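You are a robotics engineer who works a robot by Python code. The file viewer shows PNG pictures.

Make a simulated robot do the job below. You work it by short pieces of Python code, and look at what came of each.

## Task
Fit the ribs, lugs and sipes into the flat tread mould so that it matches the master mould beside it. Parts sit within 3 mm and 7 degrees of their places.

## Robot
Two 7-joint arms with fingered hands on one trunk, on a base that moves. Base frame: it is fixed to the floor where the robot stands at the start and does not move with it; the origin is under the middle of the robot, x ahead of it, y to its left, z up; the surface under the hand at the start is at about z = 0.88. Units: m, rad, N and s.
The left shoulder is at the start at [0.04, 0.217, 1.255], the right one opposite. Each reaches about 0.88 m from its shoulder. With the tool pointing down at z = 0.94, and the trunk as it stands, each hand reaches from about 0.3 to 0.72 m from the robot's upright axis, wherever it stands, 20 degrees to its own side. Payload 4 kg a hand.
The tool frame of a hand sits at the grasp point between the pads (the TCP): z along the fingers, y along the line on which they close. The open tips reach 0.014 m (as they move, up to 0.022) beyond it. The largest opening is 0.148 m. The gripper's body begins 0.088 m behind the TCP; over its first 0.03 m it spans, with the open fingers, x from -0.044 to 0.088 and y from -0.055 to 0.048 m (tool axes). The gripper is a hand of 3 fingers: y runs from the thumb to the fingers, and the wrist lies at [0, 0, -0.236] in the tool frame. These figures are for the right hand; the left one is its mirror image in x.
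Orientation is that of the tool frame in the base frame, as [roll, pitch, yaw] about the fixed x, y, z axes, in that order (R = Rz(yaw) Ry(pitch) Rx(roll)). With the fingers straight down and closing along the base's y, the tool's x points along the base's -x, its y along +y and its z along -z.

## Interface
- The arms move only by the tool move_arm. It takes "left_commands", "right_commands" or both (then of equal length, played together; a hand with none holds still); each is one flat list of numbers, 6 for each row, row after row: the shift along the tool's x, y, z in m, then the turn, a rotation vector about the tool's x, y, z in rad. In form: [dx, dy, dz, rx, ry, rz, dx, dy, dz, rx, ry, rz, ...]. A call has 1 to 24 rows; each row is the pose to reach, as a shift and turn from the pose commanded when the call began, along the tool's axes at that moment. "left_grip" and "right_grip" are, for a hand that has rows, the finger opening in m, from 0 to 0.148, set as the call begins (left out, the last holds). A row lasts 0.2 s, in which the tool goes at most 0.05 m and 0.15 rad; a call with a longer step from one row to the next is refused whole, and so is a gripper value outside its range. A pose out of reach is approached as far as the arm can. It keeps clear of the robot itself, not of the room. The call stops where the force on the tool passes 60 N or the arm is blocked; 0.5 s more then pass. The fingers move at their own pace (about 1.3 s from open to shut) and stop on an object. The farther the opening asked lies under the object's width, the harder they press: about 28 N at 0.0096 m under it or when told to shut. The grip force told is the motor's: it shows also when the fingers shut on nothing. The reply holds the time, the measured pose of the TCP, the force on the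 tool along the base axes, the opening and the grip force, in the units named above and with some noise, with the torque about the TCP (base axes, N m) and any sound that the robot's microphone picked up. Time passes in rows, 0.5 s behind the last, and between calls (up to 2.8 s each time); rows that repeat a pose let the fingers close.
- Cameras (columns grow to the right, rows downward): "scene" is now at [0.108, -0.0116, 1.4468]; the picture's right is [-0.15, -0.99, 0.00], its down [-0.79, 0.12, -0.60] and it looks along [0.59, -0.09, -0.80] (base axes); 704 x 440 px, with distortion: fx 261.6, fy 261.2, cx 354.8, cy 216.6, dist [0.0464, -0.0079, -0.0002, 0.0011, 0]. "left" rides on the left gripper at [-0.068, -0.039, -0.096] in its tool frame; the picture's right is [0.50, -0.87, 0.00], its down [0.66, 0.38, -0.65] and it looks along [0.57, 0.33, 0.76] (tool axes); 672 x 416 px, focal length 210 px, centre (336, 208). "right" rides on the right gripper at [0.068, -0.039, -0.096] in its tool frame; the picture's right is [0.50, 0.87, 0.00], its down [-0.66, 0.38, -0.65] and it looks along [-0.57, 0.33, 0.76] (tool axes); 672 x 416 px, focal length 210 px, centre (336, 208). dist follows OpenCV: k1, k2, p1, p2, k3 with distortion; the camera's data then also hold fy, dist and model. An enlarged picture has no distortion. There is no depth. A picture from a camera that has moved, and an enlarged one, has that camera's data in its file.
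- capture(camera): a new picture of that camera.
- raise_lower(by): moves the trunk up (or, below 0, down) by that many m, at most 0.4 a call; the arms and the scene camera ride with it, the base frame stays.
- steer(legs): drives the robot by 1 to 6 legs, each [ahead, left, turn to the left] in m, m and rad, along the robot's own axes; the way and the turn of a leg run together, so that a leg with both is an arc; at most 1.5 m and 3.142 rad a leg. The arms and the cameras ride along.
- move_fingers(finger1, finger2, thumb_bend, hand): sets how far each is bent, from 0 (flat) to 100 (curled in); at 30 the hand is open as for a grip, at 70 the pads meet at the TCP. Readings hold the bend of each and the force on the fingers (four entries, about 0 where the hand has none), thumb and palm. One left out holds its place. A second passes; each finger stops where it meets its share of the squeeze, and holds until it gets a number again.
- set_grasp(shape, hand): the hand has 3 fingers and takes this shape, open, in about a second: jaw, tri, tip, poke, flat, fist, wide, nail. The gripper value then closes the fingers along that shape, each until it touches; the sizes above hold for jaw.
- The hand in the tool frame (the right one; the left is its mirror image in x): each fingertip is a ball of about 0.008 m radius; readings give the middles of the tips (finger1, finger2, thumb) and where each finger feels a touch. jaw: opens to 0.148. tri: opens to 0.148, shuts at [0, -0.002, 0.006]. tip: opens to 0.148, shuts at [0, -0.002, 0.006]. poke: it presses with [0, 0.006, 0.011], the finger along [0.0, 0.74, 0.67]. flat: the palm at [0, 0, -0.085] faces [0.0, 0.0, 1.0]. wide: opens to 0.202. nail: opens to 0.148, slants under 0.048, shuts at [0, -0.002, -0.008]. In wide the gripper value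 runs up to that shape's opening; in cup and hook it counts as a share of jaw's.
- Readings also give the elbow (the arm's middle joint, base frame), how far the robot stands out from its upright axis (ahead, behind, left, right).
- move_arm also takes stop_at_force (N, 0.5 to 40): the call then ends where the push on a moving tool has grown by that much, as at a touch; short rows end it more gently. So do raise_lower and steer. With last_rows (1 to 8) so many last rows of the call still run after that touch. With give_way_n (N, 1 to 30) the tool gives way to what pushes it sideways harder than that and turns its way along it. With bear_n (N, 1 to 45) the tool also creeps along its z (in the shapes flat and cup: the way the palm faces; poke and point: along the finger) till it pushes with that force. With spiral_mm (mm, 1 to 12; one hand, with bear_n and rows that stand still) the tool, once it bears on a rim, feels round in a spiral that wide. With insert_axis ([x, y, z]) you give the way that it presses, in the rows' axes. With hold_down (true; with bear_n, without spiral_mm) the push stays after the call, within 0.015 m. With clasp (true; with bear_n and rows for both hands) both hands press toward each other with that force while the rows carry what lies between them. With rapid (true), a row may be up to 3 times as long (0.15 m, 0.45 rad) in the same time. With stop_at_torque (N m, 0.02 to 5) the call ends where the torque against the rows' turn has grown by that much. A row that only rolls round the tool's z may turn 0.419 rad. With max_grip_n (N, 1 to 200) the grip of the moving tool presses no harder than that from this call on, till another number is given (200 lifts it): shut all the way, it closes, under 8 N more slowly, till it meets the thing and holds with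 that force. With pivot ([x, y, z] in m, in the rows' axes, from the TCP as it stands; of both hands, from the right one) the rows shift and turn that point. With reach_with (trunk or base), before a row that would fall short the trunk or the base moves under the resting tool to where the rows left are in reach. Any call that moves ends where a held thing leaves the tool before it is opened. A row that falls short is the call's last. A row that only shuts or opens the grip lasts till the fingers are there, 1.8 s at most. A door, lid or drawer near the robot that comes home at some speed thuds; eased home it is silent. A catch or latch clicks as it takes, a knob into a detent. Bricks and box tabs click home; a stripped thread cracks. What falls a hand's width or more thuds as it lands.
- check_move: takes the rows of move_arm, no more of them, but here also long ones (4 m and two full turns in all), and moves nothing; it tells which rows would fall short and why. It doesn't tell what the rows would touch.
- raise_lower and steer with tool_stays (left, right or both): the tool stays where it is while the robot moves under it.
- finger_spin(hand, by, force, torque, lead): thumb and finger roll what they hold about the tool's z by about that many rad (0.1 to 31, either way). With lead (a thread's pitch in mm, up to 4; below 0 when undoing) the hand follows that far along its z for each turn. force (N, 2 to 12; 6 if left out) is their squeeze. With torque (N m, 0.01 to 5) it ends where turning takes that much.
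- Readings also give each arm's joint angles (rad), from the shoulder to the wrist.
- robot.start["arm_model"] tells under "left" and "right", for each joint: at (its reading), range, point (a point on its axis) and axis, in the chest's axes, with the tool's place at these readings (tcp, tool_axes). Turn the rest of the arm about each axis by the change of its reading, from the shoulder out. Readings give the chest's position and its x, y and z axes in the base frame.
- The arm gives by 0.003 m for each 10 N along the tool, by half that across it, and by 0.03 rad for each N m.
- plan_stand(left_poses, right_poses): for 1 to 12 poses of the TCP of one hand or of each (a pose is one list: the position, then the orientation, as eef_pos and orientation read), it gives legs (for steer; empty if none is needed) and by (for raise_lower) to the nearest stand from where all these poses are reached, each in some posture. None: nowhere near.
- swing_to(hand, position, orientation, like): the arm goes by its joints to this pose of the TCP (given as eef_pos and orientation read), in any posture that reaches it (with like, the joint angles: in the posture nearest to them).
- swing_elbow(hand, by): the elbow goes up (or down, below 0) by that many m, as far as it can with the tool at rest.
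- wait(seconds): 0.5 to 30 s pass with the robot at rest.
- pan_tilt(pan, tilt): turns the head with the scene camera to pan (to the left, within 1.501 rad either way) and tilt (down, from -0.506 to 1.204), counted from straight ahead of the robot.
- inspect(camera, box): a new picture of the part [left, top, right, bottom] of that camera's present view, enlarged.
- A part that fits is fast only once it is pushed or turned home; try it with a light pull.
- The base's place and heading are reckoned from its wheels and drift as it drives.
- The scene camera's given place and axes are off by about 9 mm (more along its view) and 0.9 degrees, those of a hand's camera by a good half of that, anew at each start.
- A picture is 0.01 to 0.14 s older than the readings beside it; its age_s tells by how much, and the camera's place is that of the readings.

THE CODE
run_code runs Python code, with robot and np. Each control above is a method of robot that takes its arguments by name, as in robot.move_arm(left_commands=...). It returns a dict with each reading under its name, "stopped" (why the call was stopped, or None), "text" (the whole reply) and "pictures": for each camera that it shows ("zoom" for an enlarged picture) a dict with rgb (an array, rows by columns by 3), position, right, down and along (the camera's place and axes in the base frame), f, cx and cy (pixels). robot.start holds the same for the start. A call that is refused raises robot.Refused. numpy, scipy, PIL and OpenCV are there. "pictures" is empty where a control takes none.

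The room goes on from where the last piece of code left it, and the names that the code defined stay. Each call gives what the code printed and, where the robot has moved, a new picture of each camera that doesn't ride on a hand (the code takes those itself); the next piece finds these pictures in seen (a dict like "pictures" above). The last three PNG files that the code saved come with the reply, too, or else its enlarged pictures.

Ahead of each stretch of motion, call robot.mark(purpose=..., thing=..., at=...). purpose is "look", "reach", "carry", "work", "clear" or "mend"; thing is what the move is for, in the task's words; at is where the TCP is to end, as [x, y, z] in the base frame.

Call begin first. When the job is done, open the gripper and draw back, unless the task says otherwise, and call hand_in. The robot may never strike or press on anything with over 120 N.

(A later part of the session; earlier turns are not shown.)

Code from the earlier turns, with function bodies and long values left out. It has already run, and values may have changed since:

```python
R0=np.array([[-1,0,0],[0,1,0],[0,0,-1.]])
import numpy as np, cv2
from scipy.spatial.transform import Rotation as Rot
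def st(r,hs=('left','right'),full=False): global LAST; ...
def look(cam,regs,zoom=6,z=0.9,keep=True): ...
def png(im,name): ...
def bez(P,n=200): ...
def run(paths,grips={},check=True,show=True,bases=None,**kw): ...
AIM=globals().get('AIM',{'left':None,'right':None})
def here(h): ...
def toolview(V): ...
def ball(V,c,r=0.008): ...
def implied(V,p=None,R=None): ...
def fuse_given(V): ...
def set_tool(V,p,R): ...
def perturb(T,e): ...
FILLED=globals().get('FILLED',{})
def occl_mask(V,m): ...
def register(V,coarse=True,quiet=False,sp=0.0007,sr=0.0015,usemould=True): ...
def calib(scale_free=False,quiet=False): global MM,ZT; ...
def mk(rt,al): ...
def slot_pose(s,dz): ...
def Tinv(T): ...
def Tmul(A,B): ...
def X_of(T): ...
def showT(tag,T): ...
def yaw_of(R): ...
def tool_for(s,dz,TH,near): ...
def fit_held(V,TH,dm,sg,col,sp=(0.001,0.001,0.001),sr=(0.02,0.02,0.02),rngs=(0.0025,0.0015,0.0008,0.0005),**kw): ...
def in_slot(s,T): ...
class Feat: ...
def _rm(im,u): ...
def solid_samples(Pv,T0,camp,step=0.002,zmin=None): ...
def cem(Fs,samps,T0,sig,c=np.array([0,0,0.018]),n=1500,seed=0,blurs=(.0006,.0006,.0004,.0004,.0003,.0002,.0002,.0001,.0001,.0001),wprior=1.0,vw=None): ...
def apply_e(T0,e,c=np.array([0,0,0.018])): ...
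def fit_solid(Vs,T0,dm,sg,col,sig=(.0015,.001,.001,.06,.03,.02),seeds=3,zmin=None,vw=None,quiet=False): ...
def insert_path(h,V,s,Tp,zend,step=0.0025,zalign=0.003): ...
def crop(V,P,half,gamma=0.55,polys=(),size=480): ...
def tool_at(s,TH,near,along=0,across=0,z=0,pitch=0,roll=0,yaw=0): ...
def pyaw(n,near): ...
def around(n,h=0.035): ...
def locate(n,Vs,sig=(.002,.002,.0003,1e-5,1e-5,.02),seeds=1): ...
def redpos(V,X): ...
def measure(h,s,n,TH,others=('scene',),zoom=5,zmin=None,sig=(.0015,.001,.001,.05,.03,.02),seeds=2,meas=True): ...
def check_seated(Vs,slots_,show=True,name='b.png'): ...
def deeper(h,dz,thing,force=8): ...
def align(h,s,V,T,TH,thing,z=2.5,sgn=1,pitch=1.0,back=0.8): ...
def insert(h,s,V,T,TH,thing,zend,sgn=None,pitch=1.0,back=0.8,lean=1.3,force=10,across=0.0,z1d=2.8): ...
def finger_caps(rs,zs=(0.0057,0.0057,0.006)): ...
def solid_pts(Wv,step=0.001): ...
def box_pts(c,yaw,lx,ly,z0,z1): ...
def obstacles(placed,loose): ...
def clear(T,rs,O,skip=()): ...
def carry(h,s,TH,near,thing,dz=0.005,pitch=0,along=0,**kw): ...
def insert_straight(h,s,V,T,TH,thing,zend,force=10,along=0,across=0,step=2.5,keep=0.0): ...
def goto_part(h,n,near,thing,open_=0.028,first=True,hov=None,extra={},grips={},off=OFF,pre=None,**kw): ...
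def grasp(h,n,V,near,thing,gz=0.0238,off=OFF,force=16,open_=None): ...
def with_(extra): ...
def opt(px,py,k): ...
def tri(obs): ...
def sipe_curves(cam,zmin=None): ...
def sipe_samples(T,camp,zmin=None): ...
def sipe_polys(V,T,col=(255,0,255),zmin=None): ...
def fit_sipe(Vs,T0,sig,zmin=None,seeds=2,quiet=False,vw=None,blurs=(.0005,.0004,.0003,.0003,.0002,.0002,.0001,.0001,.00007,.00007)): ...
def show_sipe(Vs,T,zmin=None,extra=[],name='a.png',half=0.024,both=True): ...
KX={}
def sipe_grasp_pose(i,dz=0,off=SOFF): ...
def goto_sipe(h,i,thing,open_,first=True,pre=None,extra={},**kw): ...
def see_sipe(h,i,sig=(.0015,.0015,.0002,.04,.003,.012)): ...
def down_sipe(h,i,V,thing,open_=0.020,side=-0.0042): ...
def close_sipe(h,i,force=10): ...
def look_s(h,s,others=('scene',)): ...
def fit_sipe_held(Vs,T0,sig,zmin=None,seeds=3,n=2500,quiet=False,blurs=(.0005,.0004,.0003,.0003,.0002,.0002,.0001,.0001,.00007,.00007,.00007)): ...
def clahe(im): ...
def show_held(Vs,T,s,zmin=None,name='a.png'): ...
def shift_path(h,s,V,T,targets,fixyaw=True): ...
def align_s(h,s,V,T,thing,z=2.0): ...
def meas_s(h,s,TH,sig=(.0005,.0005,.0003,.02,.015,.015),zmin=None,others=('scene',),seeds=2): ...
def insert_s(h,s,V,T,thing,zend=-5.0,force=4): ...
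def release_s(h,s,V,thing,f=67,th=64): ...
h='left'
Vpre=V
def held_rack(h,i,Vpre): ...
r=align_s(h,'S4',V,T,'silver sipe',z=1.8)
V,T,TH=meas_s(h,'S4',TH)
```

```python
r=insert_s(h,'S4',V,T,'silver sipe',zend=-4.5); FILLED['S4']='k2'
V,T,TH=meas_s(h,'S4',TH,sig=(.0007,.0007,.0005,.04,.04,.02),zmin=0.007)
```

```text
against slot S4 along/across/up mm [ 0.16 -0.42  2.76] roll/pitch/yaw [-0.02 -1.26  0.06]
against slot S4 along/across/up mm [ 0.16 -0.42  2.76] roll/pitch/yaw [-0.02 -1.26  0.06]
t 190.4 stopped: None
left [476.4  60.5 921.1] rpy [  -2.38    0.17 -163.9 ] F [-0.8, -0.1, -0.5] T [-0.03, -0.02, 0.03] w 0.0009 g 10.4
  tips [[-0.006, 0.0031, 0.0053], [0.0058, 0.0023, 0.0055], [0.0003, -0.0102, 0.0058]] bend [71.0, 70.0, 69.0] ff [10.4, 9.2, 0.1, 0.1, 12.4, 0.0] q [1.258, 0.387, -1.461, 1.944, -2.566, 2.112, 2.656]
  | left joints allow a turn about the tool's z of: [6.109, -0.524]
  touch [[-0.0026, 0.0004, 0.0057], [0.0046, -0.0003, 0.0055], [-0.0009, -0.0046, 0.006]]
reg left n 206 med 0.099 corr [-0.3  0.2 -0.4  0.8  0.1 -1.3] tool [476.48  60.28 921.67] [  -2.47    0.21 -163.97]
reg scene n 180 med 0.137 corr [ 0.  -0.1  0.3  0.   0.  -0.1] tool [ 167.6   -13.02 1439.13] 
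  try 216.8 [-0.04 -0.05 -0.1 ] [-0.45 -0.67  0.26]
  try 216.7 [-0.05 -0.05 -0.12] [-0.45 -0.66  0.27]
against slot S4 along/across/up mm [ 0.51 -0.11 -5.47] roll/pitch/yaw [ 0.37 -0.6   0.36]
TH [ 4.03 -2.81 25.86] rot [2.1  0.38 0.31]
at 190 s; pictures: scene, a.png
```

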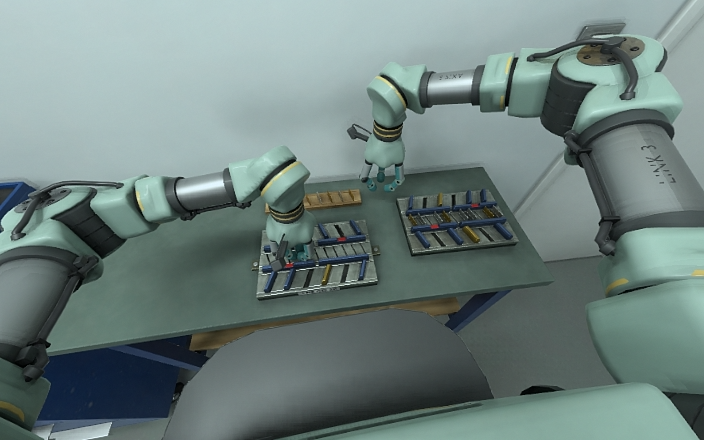

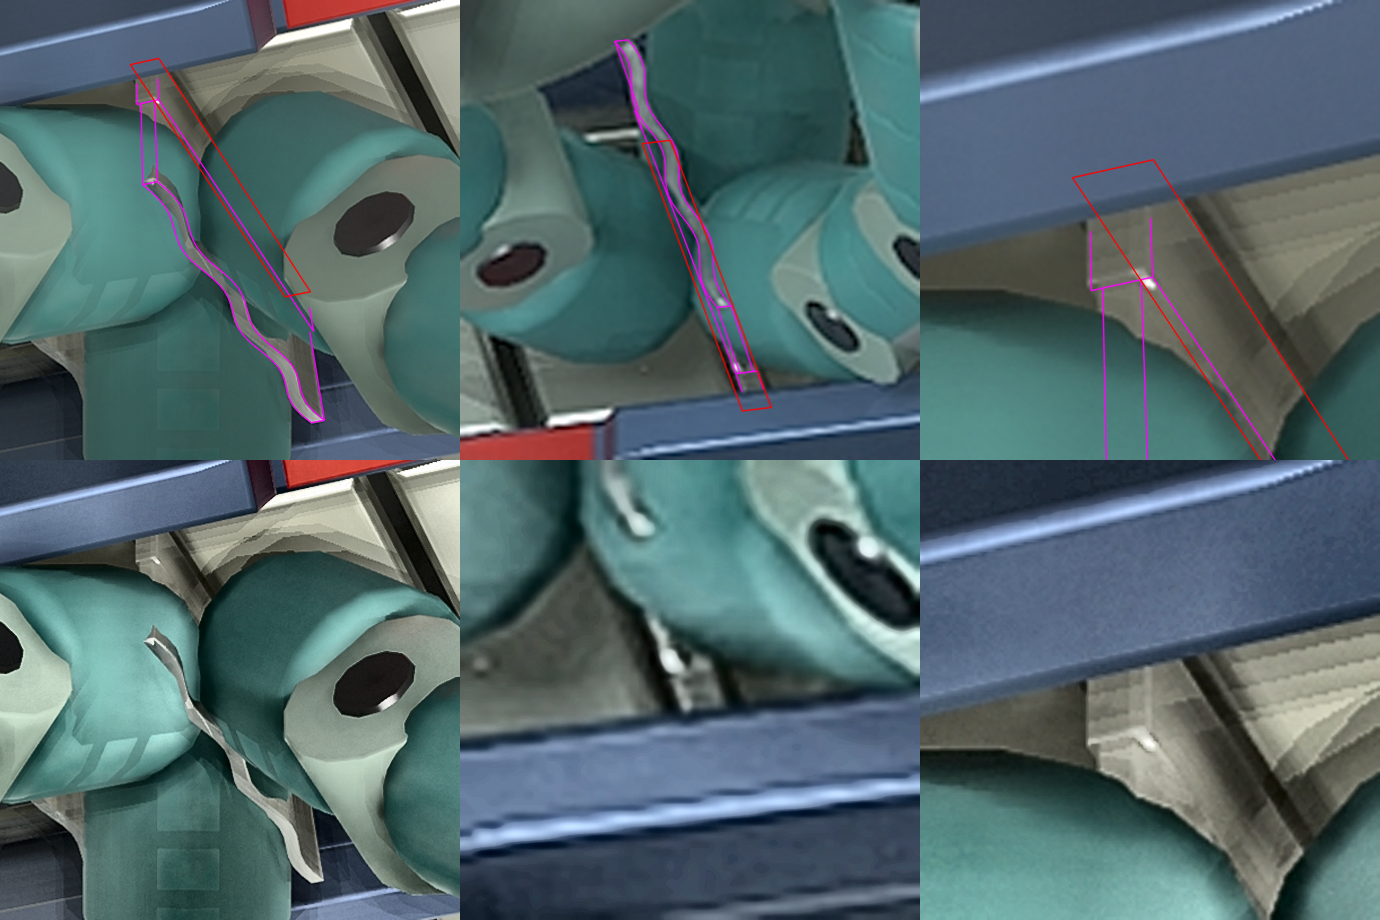

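```python
V,T=release_s(h,'S4',V,'silver sipe')
```

```text
t 191.8 stopped: None
left [475.9  60.9 921.6] rpy [  -2.38    0.17 -163.9 ] F [-1.3, -0.7, 2.3] T [0.01, -0.04, 0.01] w 0.0135 g 1.0
  tips [[-0.0105, 0.007, 0.0061], [0.011, 0.0054, 0.006], [0.0005, -0.0197, 0.006]] bend [67.0, 67.0, 64.0] ff [0.2, 1.7, 0.1, 0.0, 0.0, 0.0] q [1.258, 0.389, -1.461, 1.948, -2.567, 2.112, 2.658]
  touch [None, [0.0243, 0.013, 0.0035], None]
reg left n 186 med 0.090 corr [-0.2  0.1 -0.3  0.8 -0.3 -1.2] tool [476.01  60.63 922.22] [  -2.43    0.24 -163.98]
reg scene n 175 med 0.148 corr [ 0.1 -0.1  0.2  0.1  0.  -0.2] tool [ 167.29  -13.07 1438.98] 
  try 264.7 [ 0.48 -0.26 -2.04] [-0.74 -0.83 -0.68]
  try 264.7 [ 0.48 -0.26 -2.05] [-0.75 -0.84 -0.68]
against slot S4 along/across/up mm [  0.76  -0.52 -10.04] roll/pitch/yaw [-0.74 -0.83 -0.68]
at 192 s; pictures: scene, a.png
```

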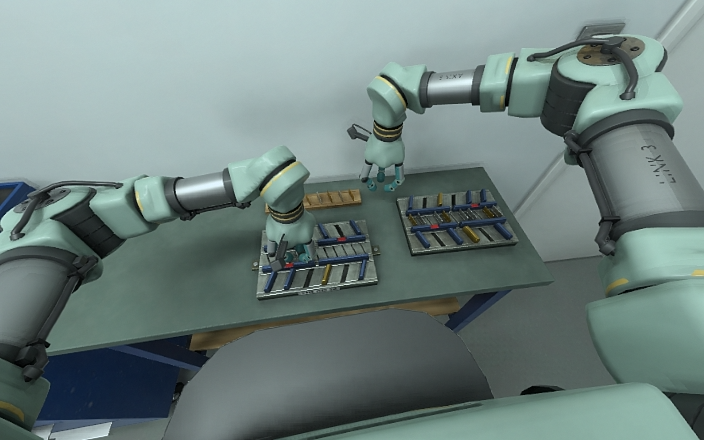

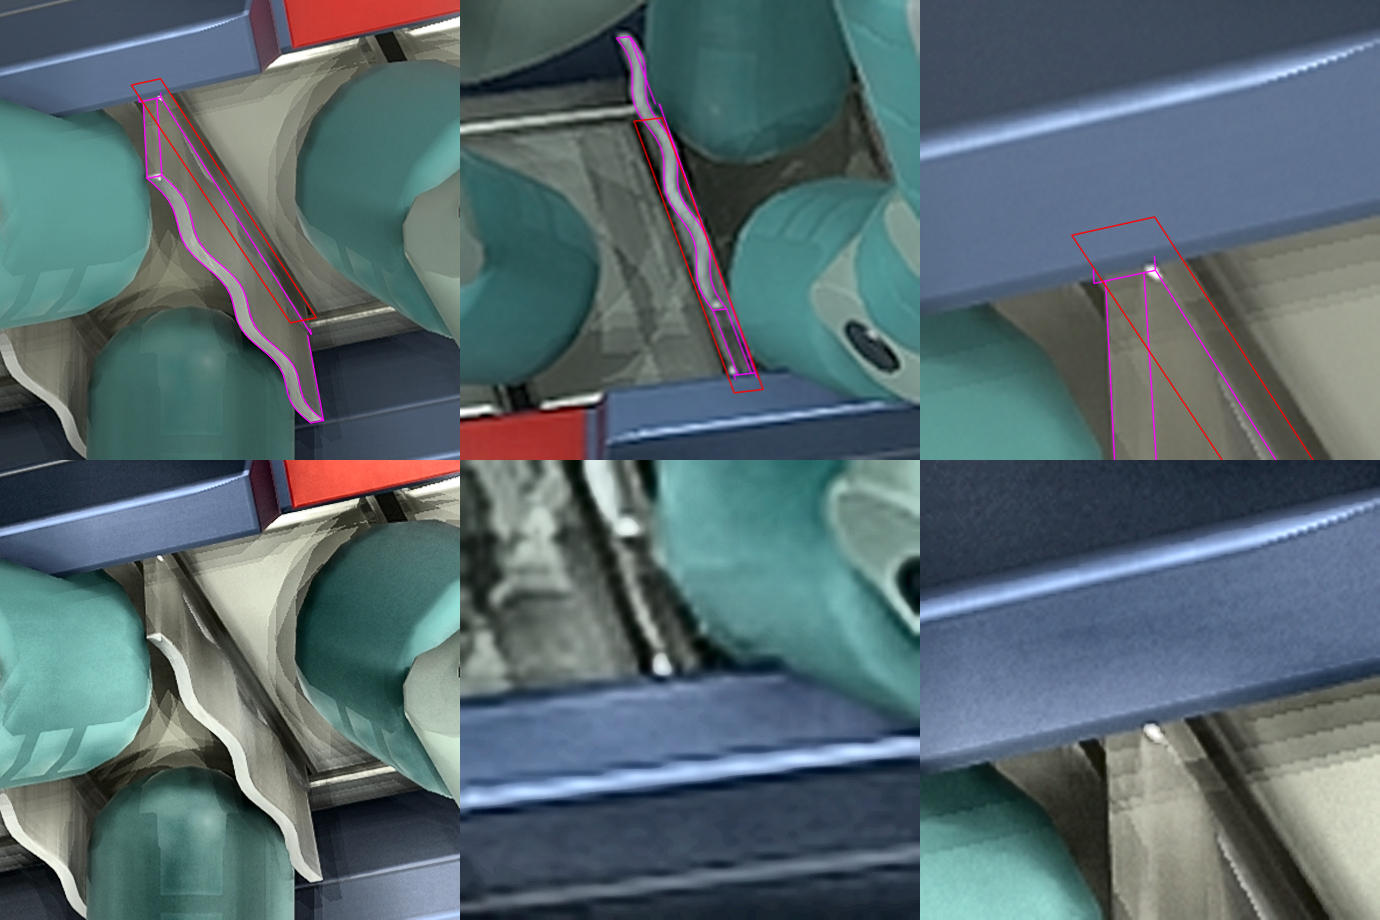

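```python
THn=(np.array([0.0038,-0.0026,0.0257]),Rot.from_rotvec([-np.radians(2.5),0,0]).as_matrix()@R0)
def chk(h,poses):
    p0,Ra=here(h); rows=[]
    for p,R in poses: rows+=list(Ra.T@(p-p0))+list(Rot.from_matrix(Ra.T@R).as_rotvec())
    r=robot.check_move(**{h+'_commands':[float(x) for x in rows]}); print(r['text'][:900])
for s in ['S8','S7','S2','S1','S10','S11']:
    print(s,np.round(slot_pose(s,0)[0]*1e3,1))
Tg=tool_at('S8',THn,196,z=5); Tg2=tool_at('S8',THn,196,z=-5)
g=sipe_grasp_pose(3,0.022)
chk('left',[(here('left')[0]+[0,0,0.03],here('left')[1]),g,sipe_grasp_pose(3,0),(g[0]+[0,0,0.01],g[1]),(Tg[0]+[0,0,0.03],Tg[1]),Tg,Tg2])
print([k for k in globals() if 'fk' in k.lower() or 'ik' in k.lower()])
print(LAST.get('left_joints'),LAST.get('right_joints'))
print([j['range'] for j in robot.start['arm_model']['left']['joints']] if 'joints' in robot.start['arm_model']['left'] else robot.start['arm_model']['left'].keys())
```

```text
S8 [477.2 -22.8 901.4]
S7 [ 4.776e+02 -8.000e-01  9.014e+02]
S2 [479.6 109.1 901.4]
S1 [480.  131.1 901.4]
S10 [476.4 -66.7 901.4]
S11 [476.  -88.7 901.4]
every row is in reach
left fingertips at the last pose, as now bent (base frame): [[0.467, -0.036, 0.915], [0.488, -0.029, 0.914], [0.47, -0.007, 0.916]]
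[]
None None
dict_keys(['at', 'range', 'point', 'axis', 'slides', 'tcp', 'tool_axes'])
at 192 s; pictures: scene
```

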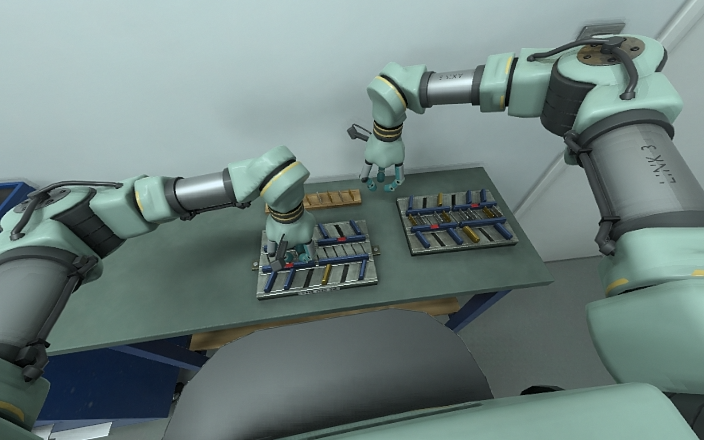

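```python
r=goto_sipe(h,3,'silver sipe',None,first=False,up=0.018)
V=see_sipe(h,3)
```

```text
rows 9
t 194.0 stopped: None
left [652.7  60.4 932. ] rpy [  -0.38    0.   -164.47] F [0.2, -0.2, -0.9] T [0.02, 0.02, 0.01] w 0.0128 g 0.1
  tips [[-0.0119, 0.0075, 0.0059], [0.0122, 0.0065, 0.0059], [0.0001, -0.0189, 0.0062]] bend [67.0, 67.0, 65.0] ff [0.0, 0.0, 0.1, 0.0, 0.0, 0.0] q [1.367, 0.211, -1.436, 1.15, -2.414, 1.915, 2.15]
  | left joints allow a turn about the tool's z of: [5.236, -1.047]
  try 120.4 [0.57 0.21 0.09] [ 0.34 -0.08  0.08]
  try 120.4 [0.57 0.21 0.09] [ 0.34 -0.07  0.08]
tool [652.34  60.05 931.78] [-3.2000e-01  1.0000e-02 -1.6452e+02] aim [651.37  59.38 932.07]
sipe in tool [ 2.36 -2.   47.63] rot [ 0.2  -0.01 -0.03]
  top in tool [ 2.36 -2.09 22.63]
at 194 s; pictures: scene, a.png
```

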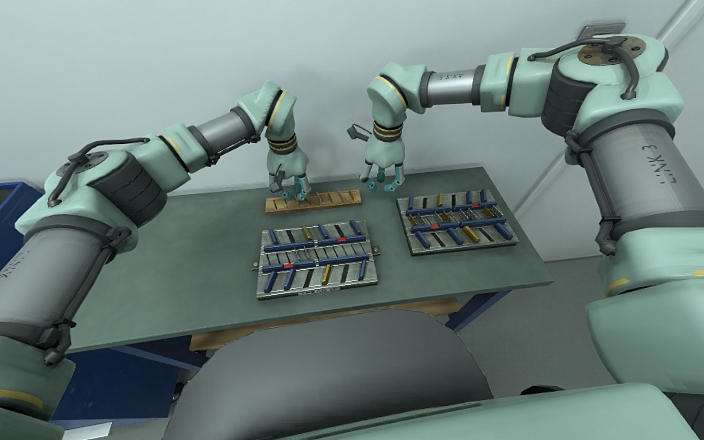

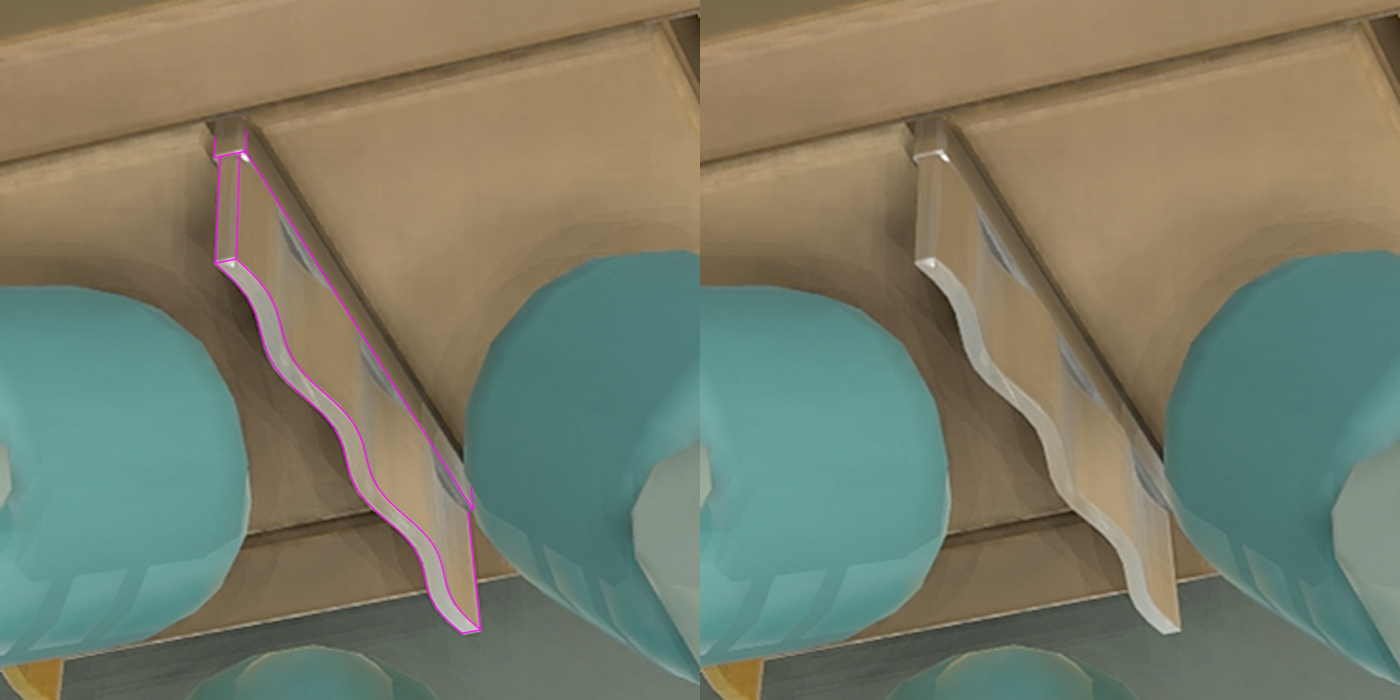

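```python
V=down_sipe(h,3,V,'silver sipe')
```

```text
t 195.5 stopped: None
left [650.6  59.1 909.5] rpy [ 1.5000e-01  1.1000e-01 -1.6442e+02] F [0.8, 0.6, -0.1] T [-0.02, 0.02, -0.02] w 0.0178 g 0.0
  tips [[-0.0152, 0.009, 0.0063], [0.0146, 0.0082, 0.0061], [0.0007, -0.0182, 0.0059]] bend [65.0, 65.0, 65.0] ff [0.0, 0.1, 0.1, 0.0, 0.0, 0.0] q [1.325, 0.209, -1.429, 1.141, -2.426, 1.869, 2.164]
  | left joints allow a turn about the tool's z of: [5.236, -1.047]
  try 110.1 [-0.64  0.13  0.09] [ 0.51 -0.09  0.07]
  try 110.1 [-0.64  0.13  0.08] [ 0.52 -0.09  0.07]
tool [651.86  59.3  909.71] [ 2.0000e-01  1.6000e-01 -1.6446e+02] aim [651.37  59.38 910.07]
sipe in tool [ 2.96 -2.96 25.55] rot [-0.49 -0.15 -0.09]
  top in tool [ 3.03 -2.74  0.55]
at 195 s; pictures: scene, a.png
```

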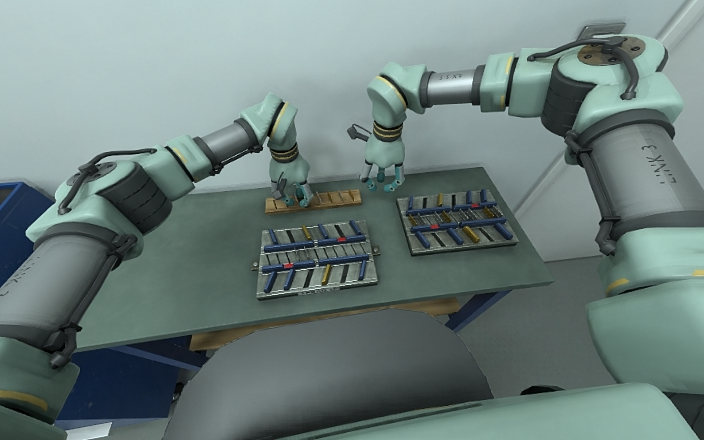

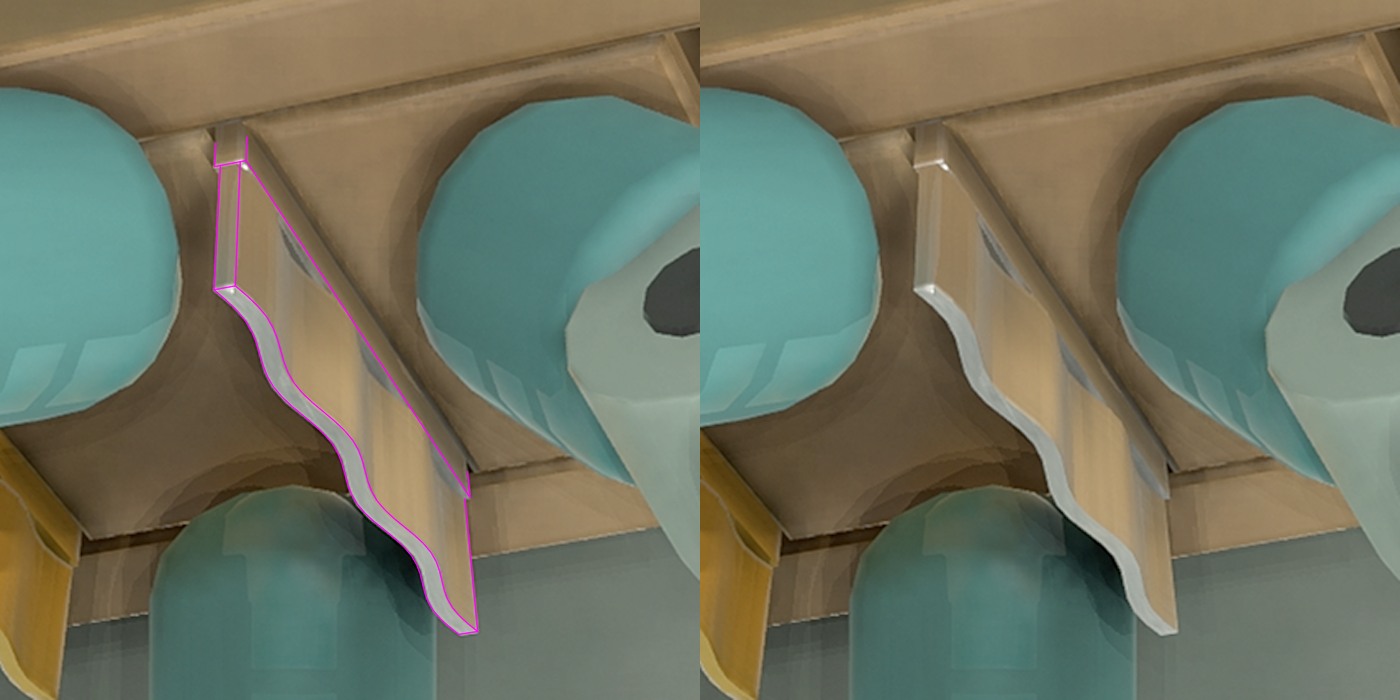

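```python
def take_carry(h,i,Vpre,s,thing,roll=2.5,dx=0.0008,dz=0.0055,**kw):
    robot.mark(purpose='reach',thing=thing,at=list(Vpre.tool[0]))
    r=run({h:[here(h)]*2},{h:0.0},max_grip_n=10); tc=r.get(h+'_touch'); print('  touch',tc)
    assert all(t is not None for t in tc), 'not all three touch'
    AIM[h]=Vpre.tool
    TH=(np.array([Vpre.TH[0][0]+dx,-0.0026,Vpre.TH[0][2]-0.0005]),Rot.from_rotvec([-np.radians(roll),0,0]).as_matrix()@R0)
    a=dict(up=0.03,h0=0.03,h1=0.025,dz=dz,down=0.02); a.update(kw)
    r=carry(h,s,TH,196,thing,**a)
    return meas_s(h,s,TH,sig=(.001,.0008,.0005,.05,.03,.03))
V,T,TH=take_carry(h,3,V,'S8','silver sipe')
```

```text
t 196.9 stopped: None
left [650.8  59.3 909.4] rpy [ 1.5000e-01  1.1000e-01 -1.6442e+02] F [0.0, 0.6, 0.1] T [0.0, 0.04, 0.0] w 0.0033 g 10.5
  tips [[-0.0061, 0.005, 0.0054], [0.0075, 0.005, 0.0058], [0.0, -0.0089, 0.0056]] bend [71.0, 70.0, 69.0] ff [8.3, 7.5, 0.0, 0.0, 11.0, 0.0] q [1.325, 0.209, -1.431, 1.138, -2.426, 1.869, 2.162]
  | left joints allow a turn about the tool's z of: [5.236, -1.047]
  touch [[-0.0033, 0.0013, 0.0045], [0.004, 0.0006, 0.005], [-0.0002, -0.0025, 0.0059]]
rows 10 turn 0
t 199.5 stopped: None
left [473.3 -27.6 931.9] rpy [  -2.44   -0.17 -163.84] F [-0.7, -0.9, 0.3] T [-0.01, 0.04, 0.0] w 0.0043 g 9.6
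  tips [[-0.0058, 0.0041, 0.0056], [0.0066, 0.0034, 0.0041], [0.0, -0.0089, 0.0056]] bend [71.0, 71.0, 69.0] ff [8.9, 7.8, 0.0, 0.0, 12.4, 0.0] q [1.286, 0.152, -1.468, 1.787, -2.566, 2.14, 2.719]
  | left joints allow a turn about the tool's z of: [6.109, -0.524]
reg left n 185 med 0.102 corr [ 0.1  0.4 -0.1 -0.1 -0.2 -1.2] tool [473.13 -27.22 932.24] [-2.3900e+00 -9.0000e-02 -1.6392e+02]
reg scene n 167 med 0.171 corr [-0.   0.   0.3 -0.2 -0.4  0. ] tool [ 167.67  -13.56 1438.4 ] 
  try 246.3 [0.13 0.53 0.45] [0.62 0.1  0.43]
  try 246.0 [-0.01  0.52  0.49] [ 0.55 -0.73  0.34]
against slot S8 along/across/up mm [-1.56 -0.26  6.33] roll/pitch/yaw [-0.73 -0.01  0.53]
TH [ 3.66 -1.87 24.57] rot [3.12 0.09 0.43]
at 199 s; pictures: scene, a.png
```

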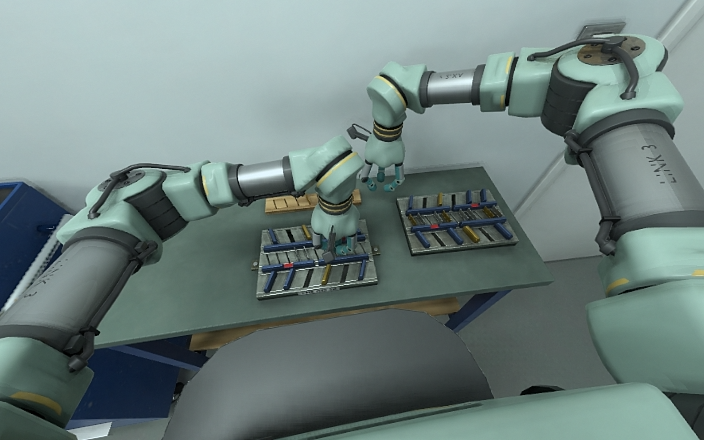

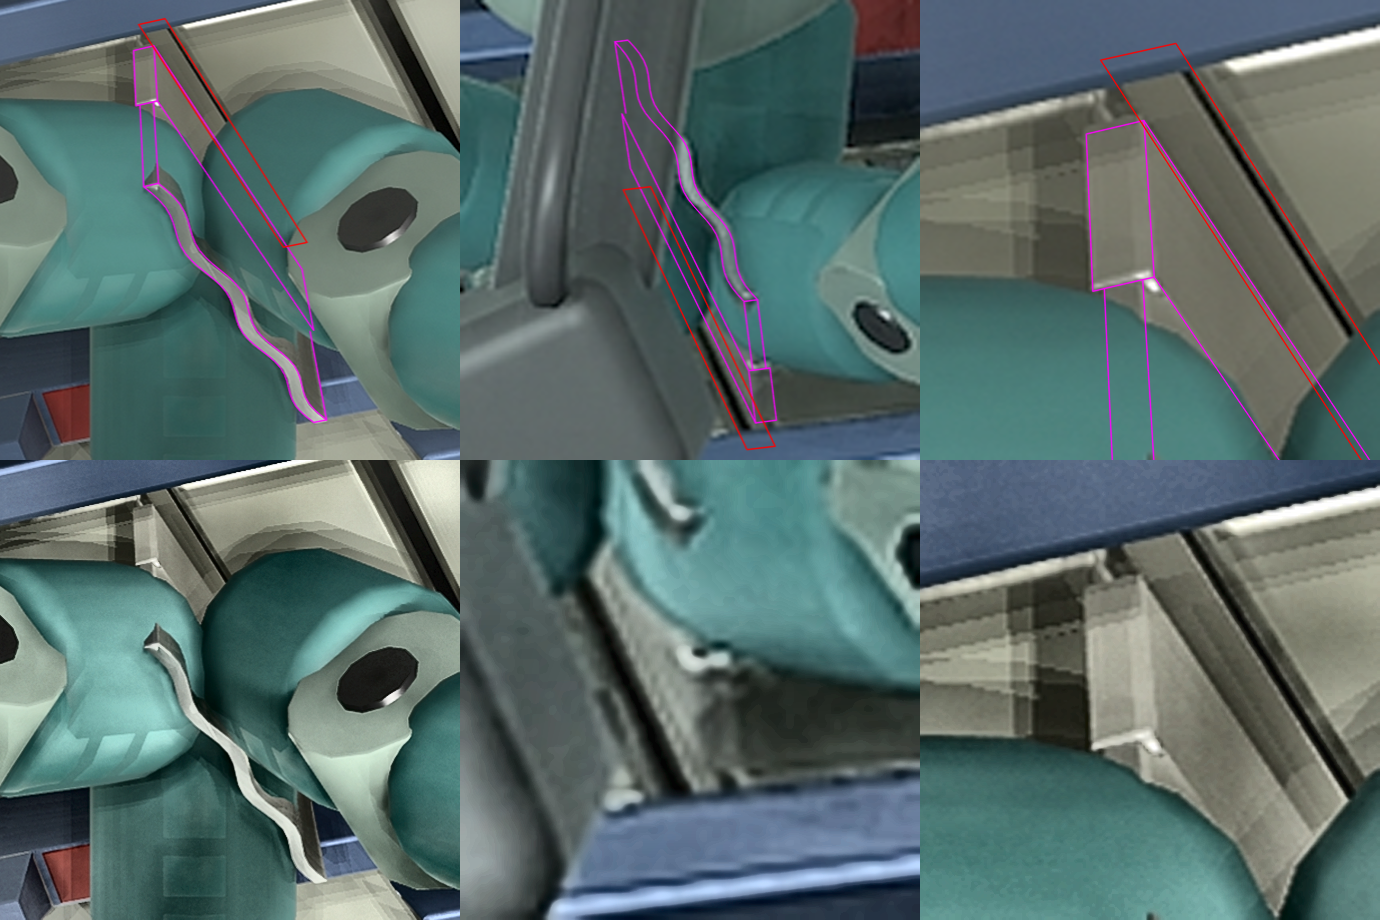

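```python
r=align_s(h,'S8',V,T,'silver sipe',z=2.0)
V,T,TH=meas_s(h,'S8',TH)
```

```text
against slot S8 along/across/up mm [-1.56 -0.26  6.33] roll/pitch/yaw [-0.73 -0.01  0.53]
against slot S8 along/across/up mm [-1.56 -0.26  6.33] roll/pitch/yaw [-0.73 -0.01  0.53]
t 200.4 stopped: None
left [475.7 -26.3 927.1] rpy [-2.6100e+00 -6.0000e-02 -1.6436e+02] F [0.5, 0.2, 0.6] T [0.01, 0.02, 0.02] w 0.0037 g 9.7
  | left joints allow a turn about the tool's z of: [6.109, -0.524]
reg left n 178 med 0.099 corr [-0.1  0.2  0.6 -0.5 -0.3 -0.8] tool [474.81 -26.72 928.62] [-2.4700e+00 -4.0000e-02 -1.6445e+02]
reg scene n 168 med 0.166 corr [-0.   0.   0.4 -0.1 -0.4  0.1] tool [ 167.65  -13.58 1438.37] 
  try 251.7 [-0.07 -0.12  0.06] [ 0.3  -0.03  0.2 ]
  try 251.5 [-0.09 -0.11  0.03] [ 0.31 -0.05  0.18]
against slot S8 along/across/up mm [ 0.3  -0.23  2.77] roll/pitch/yaw [-0.96 -0.02  0.21]
TH [ 3.73 -1.89 24.51] rot [3.42 0.05 0.63]
at 200 s; pictures: scene, a.png
```

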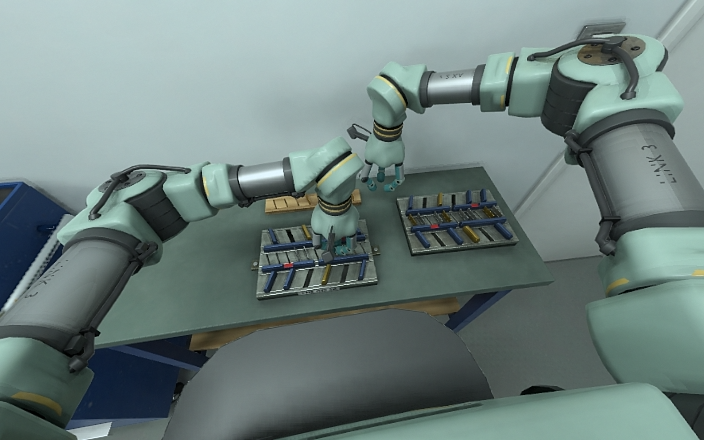

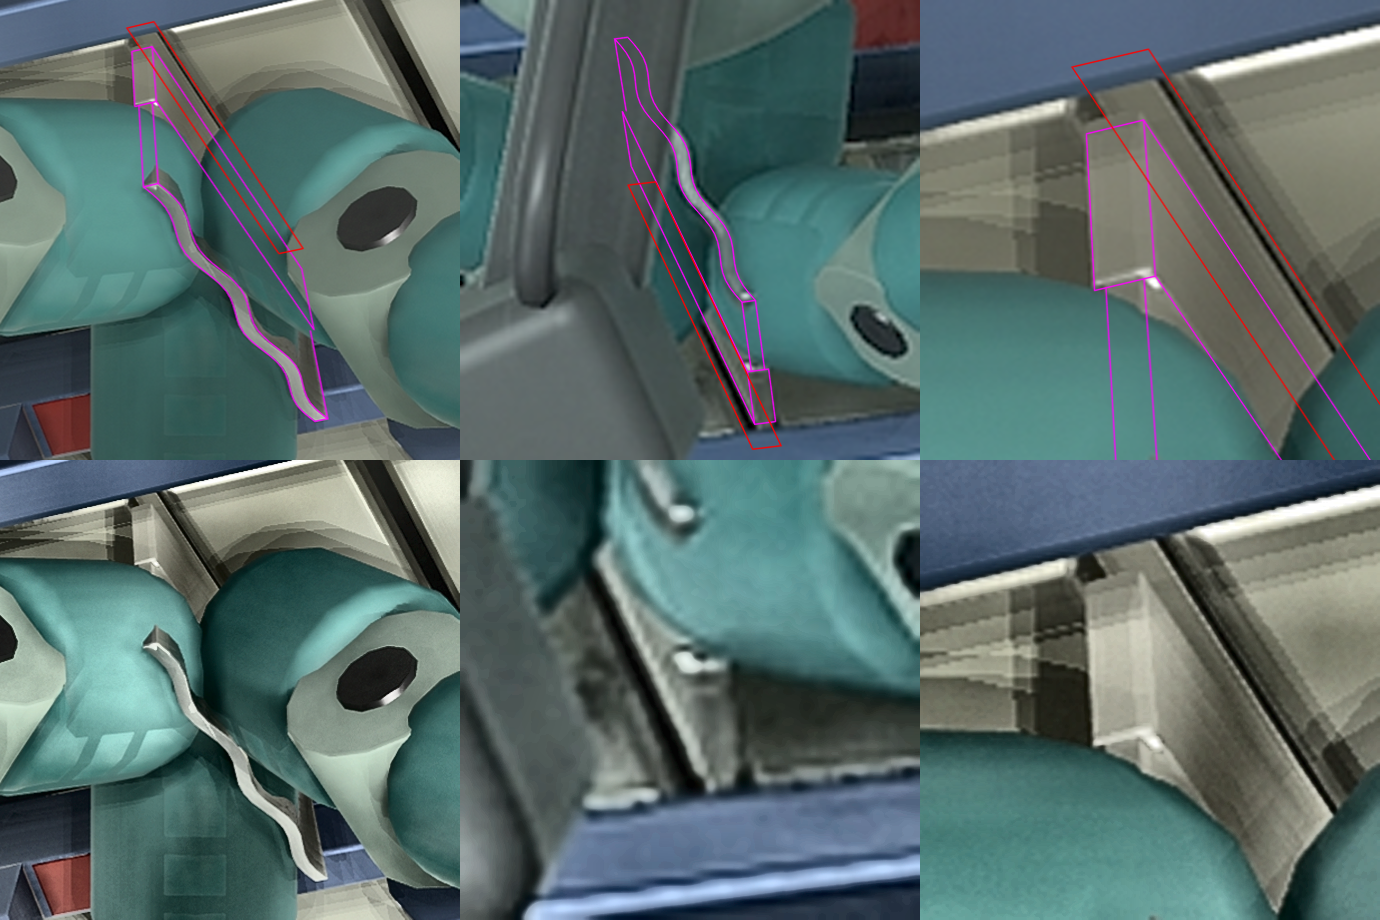

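```python
r=insert_s(h,'S8',V,T,'silver sipe',zend=-3.7); FILLED['S8']='k3'
V,T,TH=meas_s(h,'S8',TH,sig=(.0007,.0007,.0005,.04,.04,.02),zmin=0.007)
```

```text
against slot S8 along/across/up mm [ 0.3  -0.23  2.77] roll/pitch/yaw [-0.96 -0.02  0.21]
against slot S8 along/across/up mm [ 0.3  -0.23  2.77] roll/pitch/yaw [-0.96 -0.02  0.21]
t 201.7 stopped: None
left [474.2 -26.5 923.1] rpy [-2.6100e+00 -6.0000e-02 -1.6436e+02] F [-0.2, 2.1, -0.6] T [0.07, 0.02, -0.01] w 0.0036 g 9.9
  tips [[-0.0058, 0.0041, 0.0056], [0.0072, 0.003, 0.0052], [0.0, -0.0089, 0.0056]] bend [71.0, 70.0, 69.0] ff [7.8, 7.8, 0.1, 0.0, 12.9, 0.0] q [1.269, 0.152, -1.478, 1.772, -2.574, 2.119, 2.707]
  | left joints allow a turn about the tool's z of: [6.109, -0.524]
  touch [[-0.0054, -0.0009, 0.0053], [0.0056, -0.0005, 0.0056], [-0.0001, -0.0039, 0.006]]
reg left n 159 med 0.107 corr [ 0.5 -0.3 -0.6 -0.7 -0.4 -1. ] tool [474.94 -27.27 921.72] [-2.5000e+00 -1.0000e-01 -1.6443e+02]
reg scene n 164 med 0.159 corr [-0.   0.   0.3 -0.2 -0.4  0.2] tool [ 167.66  -13.47 1438.32] 
  try 204.8 [0.05 0.03 0.11] [-0.62  0.31 -0.05]
  try 204.8 [0.05 0.03 0.1 ] [-0.63  0.32 -0.05]
against slot S8 along/across/up mm [ 0.3  -0.59 -4.03] roll/pitch/yaw [-0.31 -0.27  0.18]
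TH [ 3.78 -2.09 24.41] rot [2.81 0.36 0.6 ]
at 202 s; pictures: scene, a.png
```

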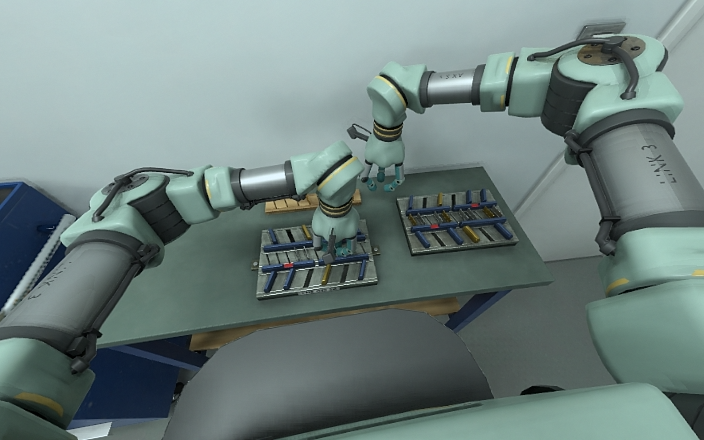

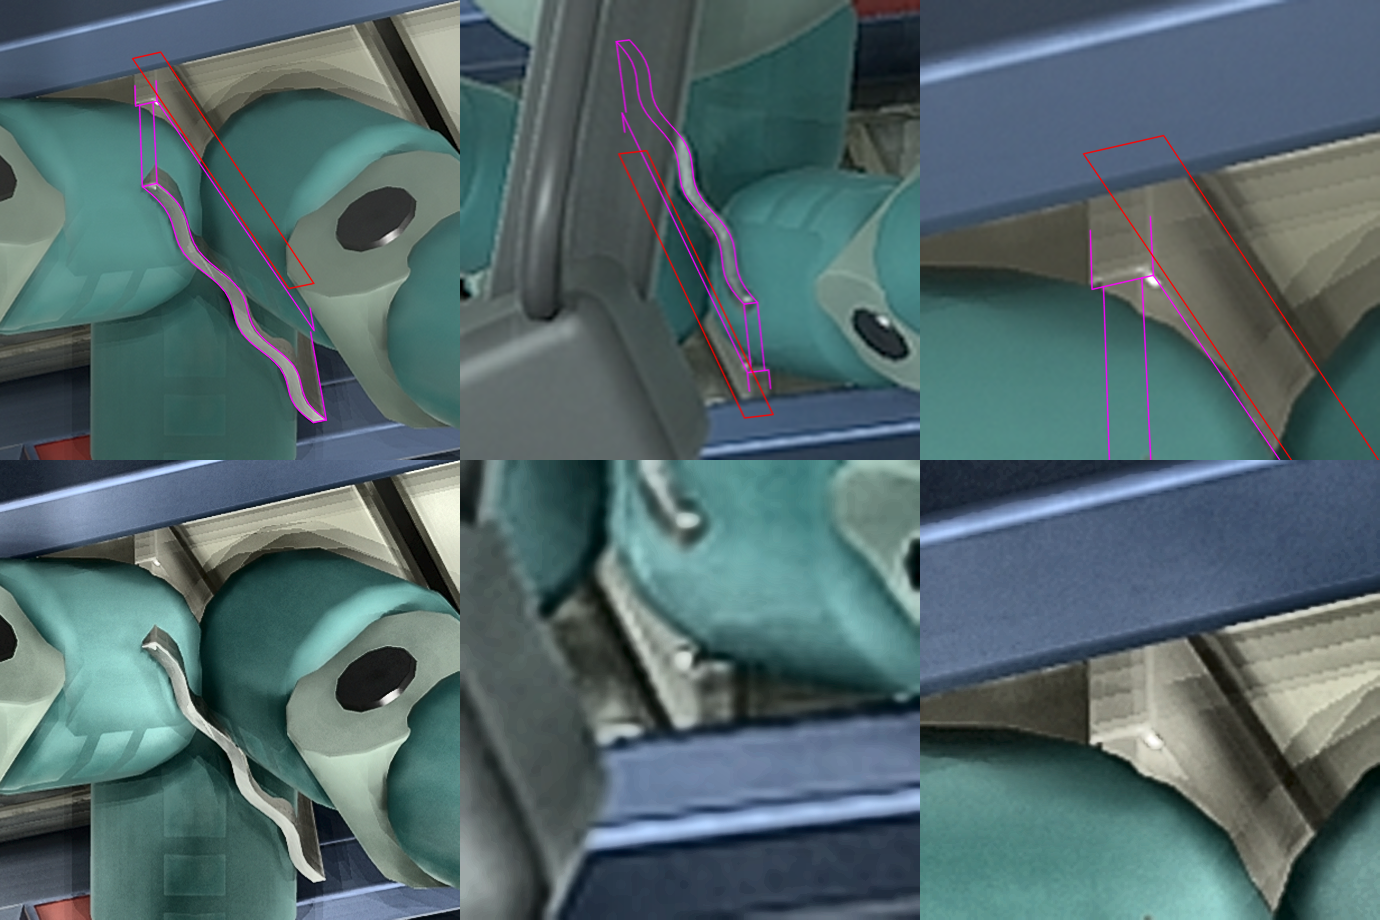

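```python
V,T=release_s(h,'S8',V,'silver sipe')
```

```text
t 203.0 stopped: None
left [474.2 -27.  923.3] rpy [  -2.38   -0.17 -164.42] F [0.3, -0.9, 0.2] T [-0.01, -0.03, 0.0] w 0.0132 g 0.1
  tips [[-0.0107, 0.0076, 0.0068], [0.0107, 0.0058, 0.0064], [-0.0006, -0.0191, 0.0063]] bend [67.0, 67.0, 64.0] ff [0.3, 0.8, 0.0, 0.1, 0.0, 0.0] q [1.269, 0.152, -1.478, 1.772, -2.574, 2.119, 2.707]
  touch [[-0.0244, 0.0088, 0.0038], [0.0239, 0.0093, 0.0043], None]
reg left n 139 med 0.085 corr [ 0.5 -0.2 -0.4 -0.9 -0.4 -0.2] tool [474.85 -27.6  922.12] [-2.3500e+00 -1.6000e-01 -1.6442e+02]
reg scene n 170 med 0.217 corr [ 0.2  0.2 -0.4  0.2  0.2 -0.9] tool [ 167.77  -13.42 1437.68] 
  try 240.5 [-0.28 -0.04 -0.82] [-0.64 -0.92  0.18]
  try 240.5 [-0.28 -0.04 -0.82] [-0.63 -0.91  0.18]
against slot S8 along/across/up mm [ 0.05 -0.26 -8.82] roll/pitch/yaw [-0.64 -0.92  0.18]
at 203 s; pictures: scene, a.png
```

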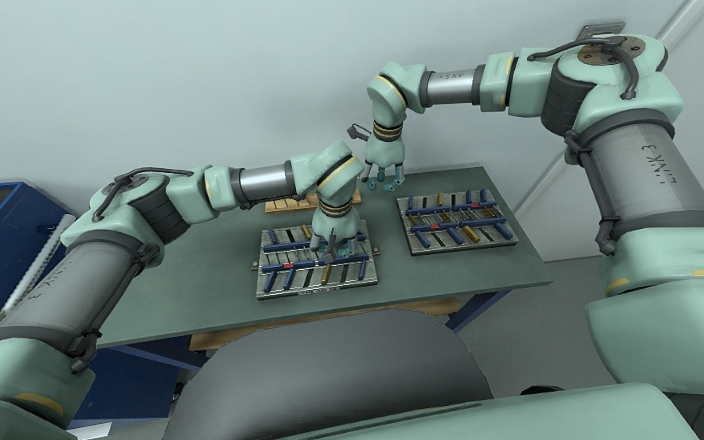

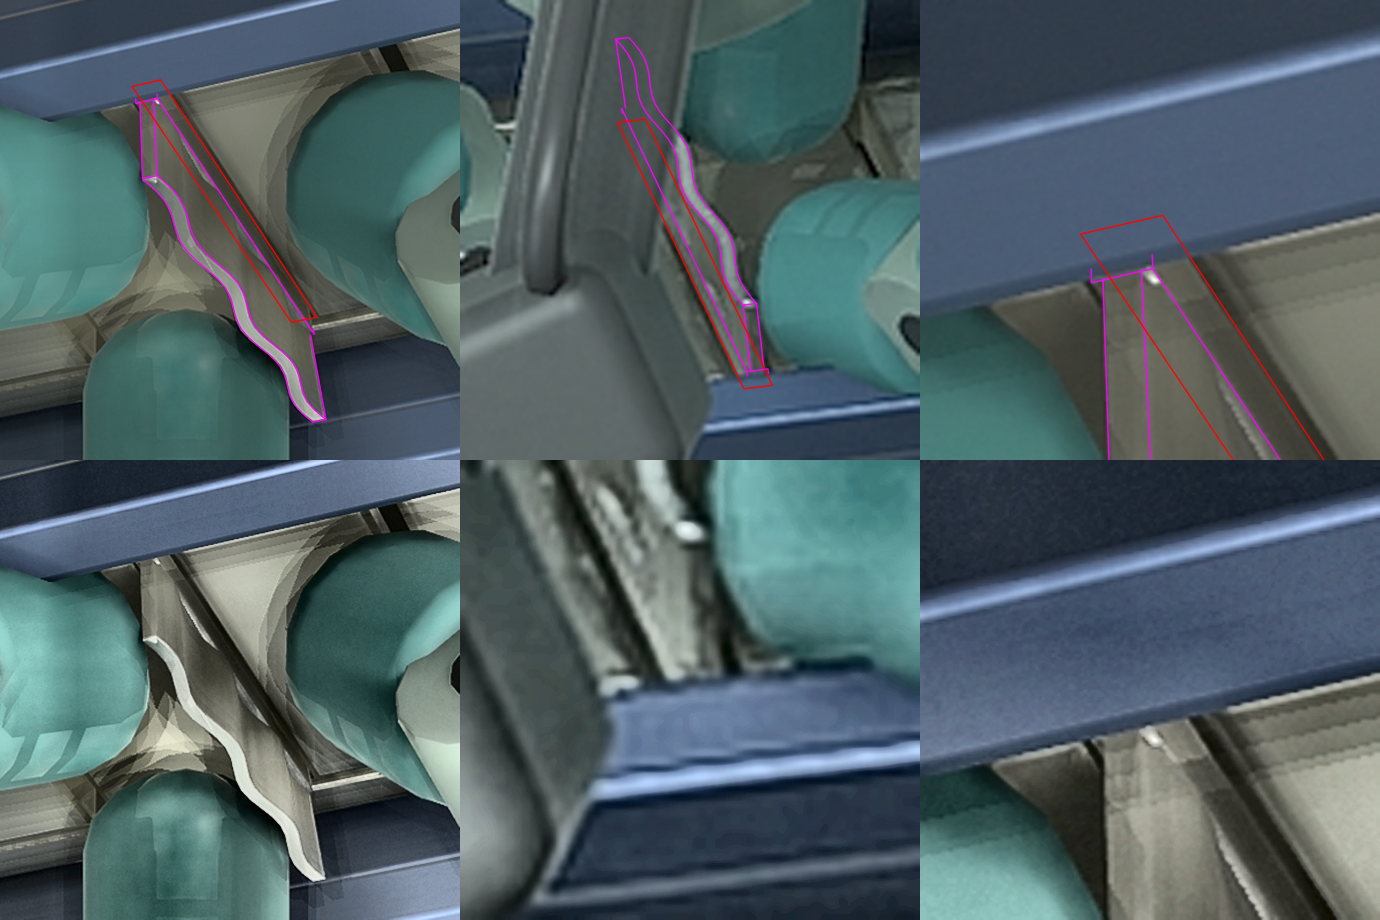

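```python
r=goto_sipe(h,4,'gold sipe',None,first=False,up=0.018)
V=see_sipe(h,4)
```

```text
rows 9
t 205.3 stopped: None
left [651.4  29.6 933. ] rpy [-2.6000e-01 -1.1000e-01 -1.6459e+02] F [0.1, -0.2, 0.4] T [-0.05, 0.0, 0.0] w 0.0133 g 0.1
  tips [[-0.0124, 0.0073, 0.0049], [0.0117, 0.0063, 0.006], [-0.0006, -0.0191, 0.0063]] bend [67.0, 67.0, 64.0] ff [0.1, 0.0, 0.0, 0.1, 0.1, 0.1] q [1.374, 0.138, -1.442, 1.096, -2.41, 1.911, 2.169]
  | left joints allow a turn about the tool's z of: [5.236, -1.047]
  try 99.4 [ 0.83 -0.02  0.07] [-0.06 -0.05 -0.15]
  try 99.4 [ 0.84 -0.02  0.07] [-0.08 -0.06 -0.14]
tool [650.31  29.28 932.8 ] [-2.500e-01 -7.000e-02 -1.644e+02] aim [650.35  29.17 932.28]
sipe in tool [ 3.59 -2.41 48.46] rot [0.19 0.18 0.09]
  top in tool [ 3.51 -2.5  23.46]
at 205 s; pictures: scene, a.png
```

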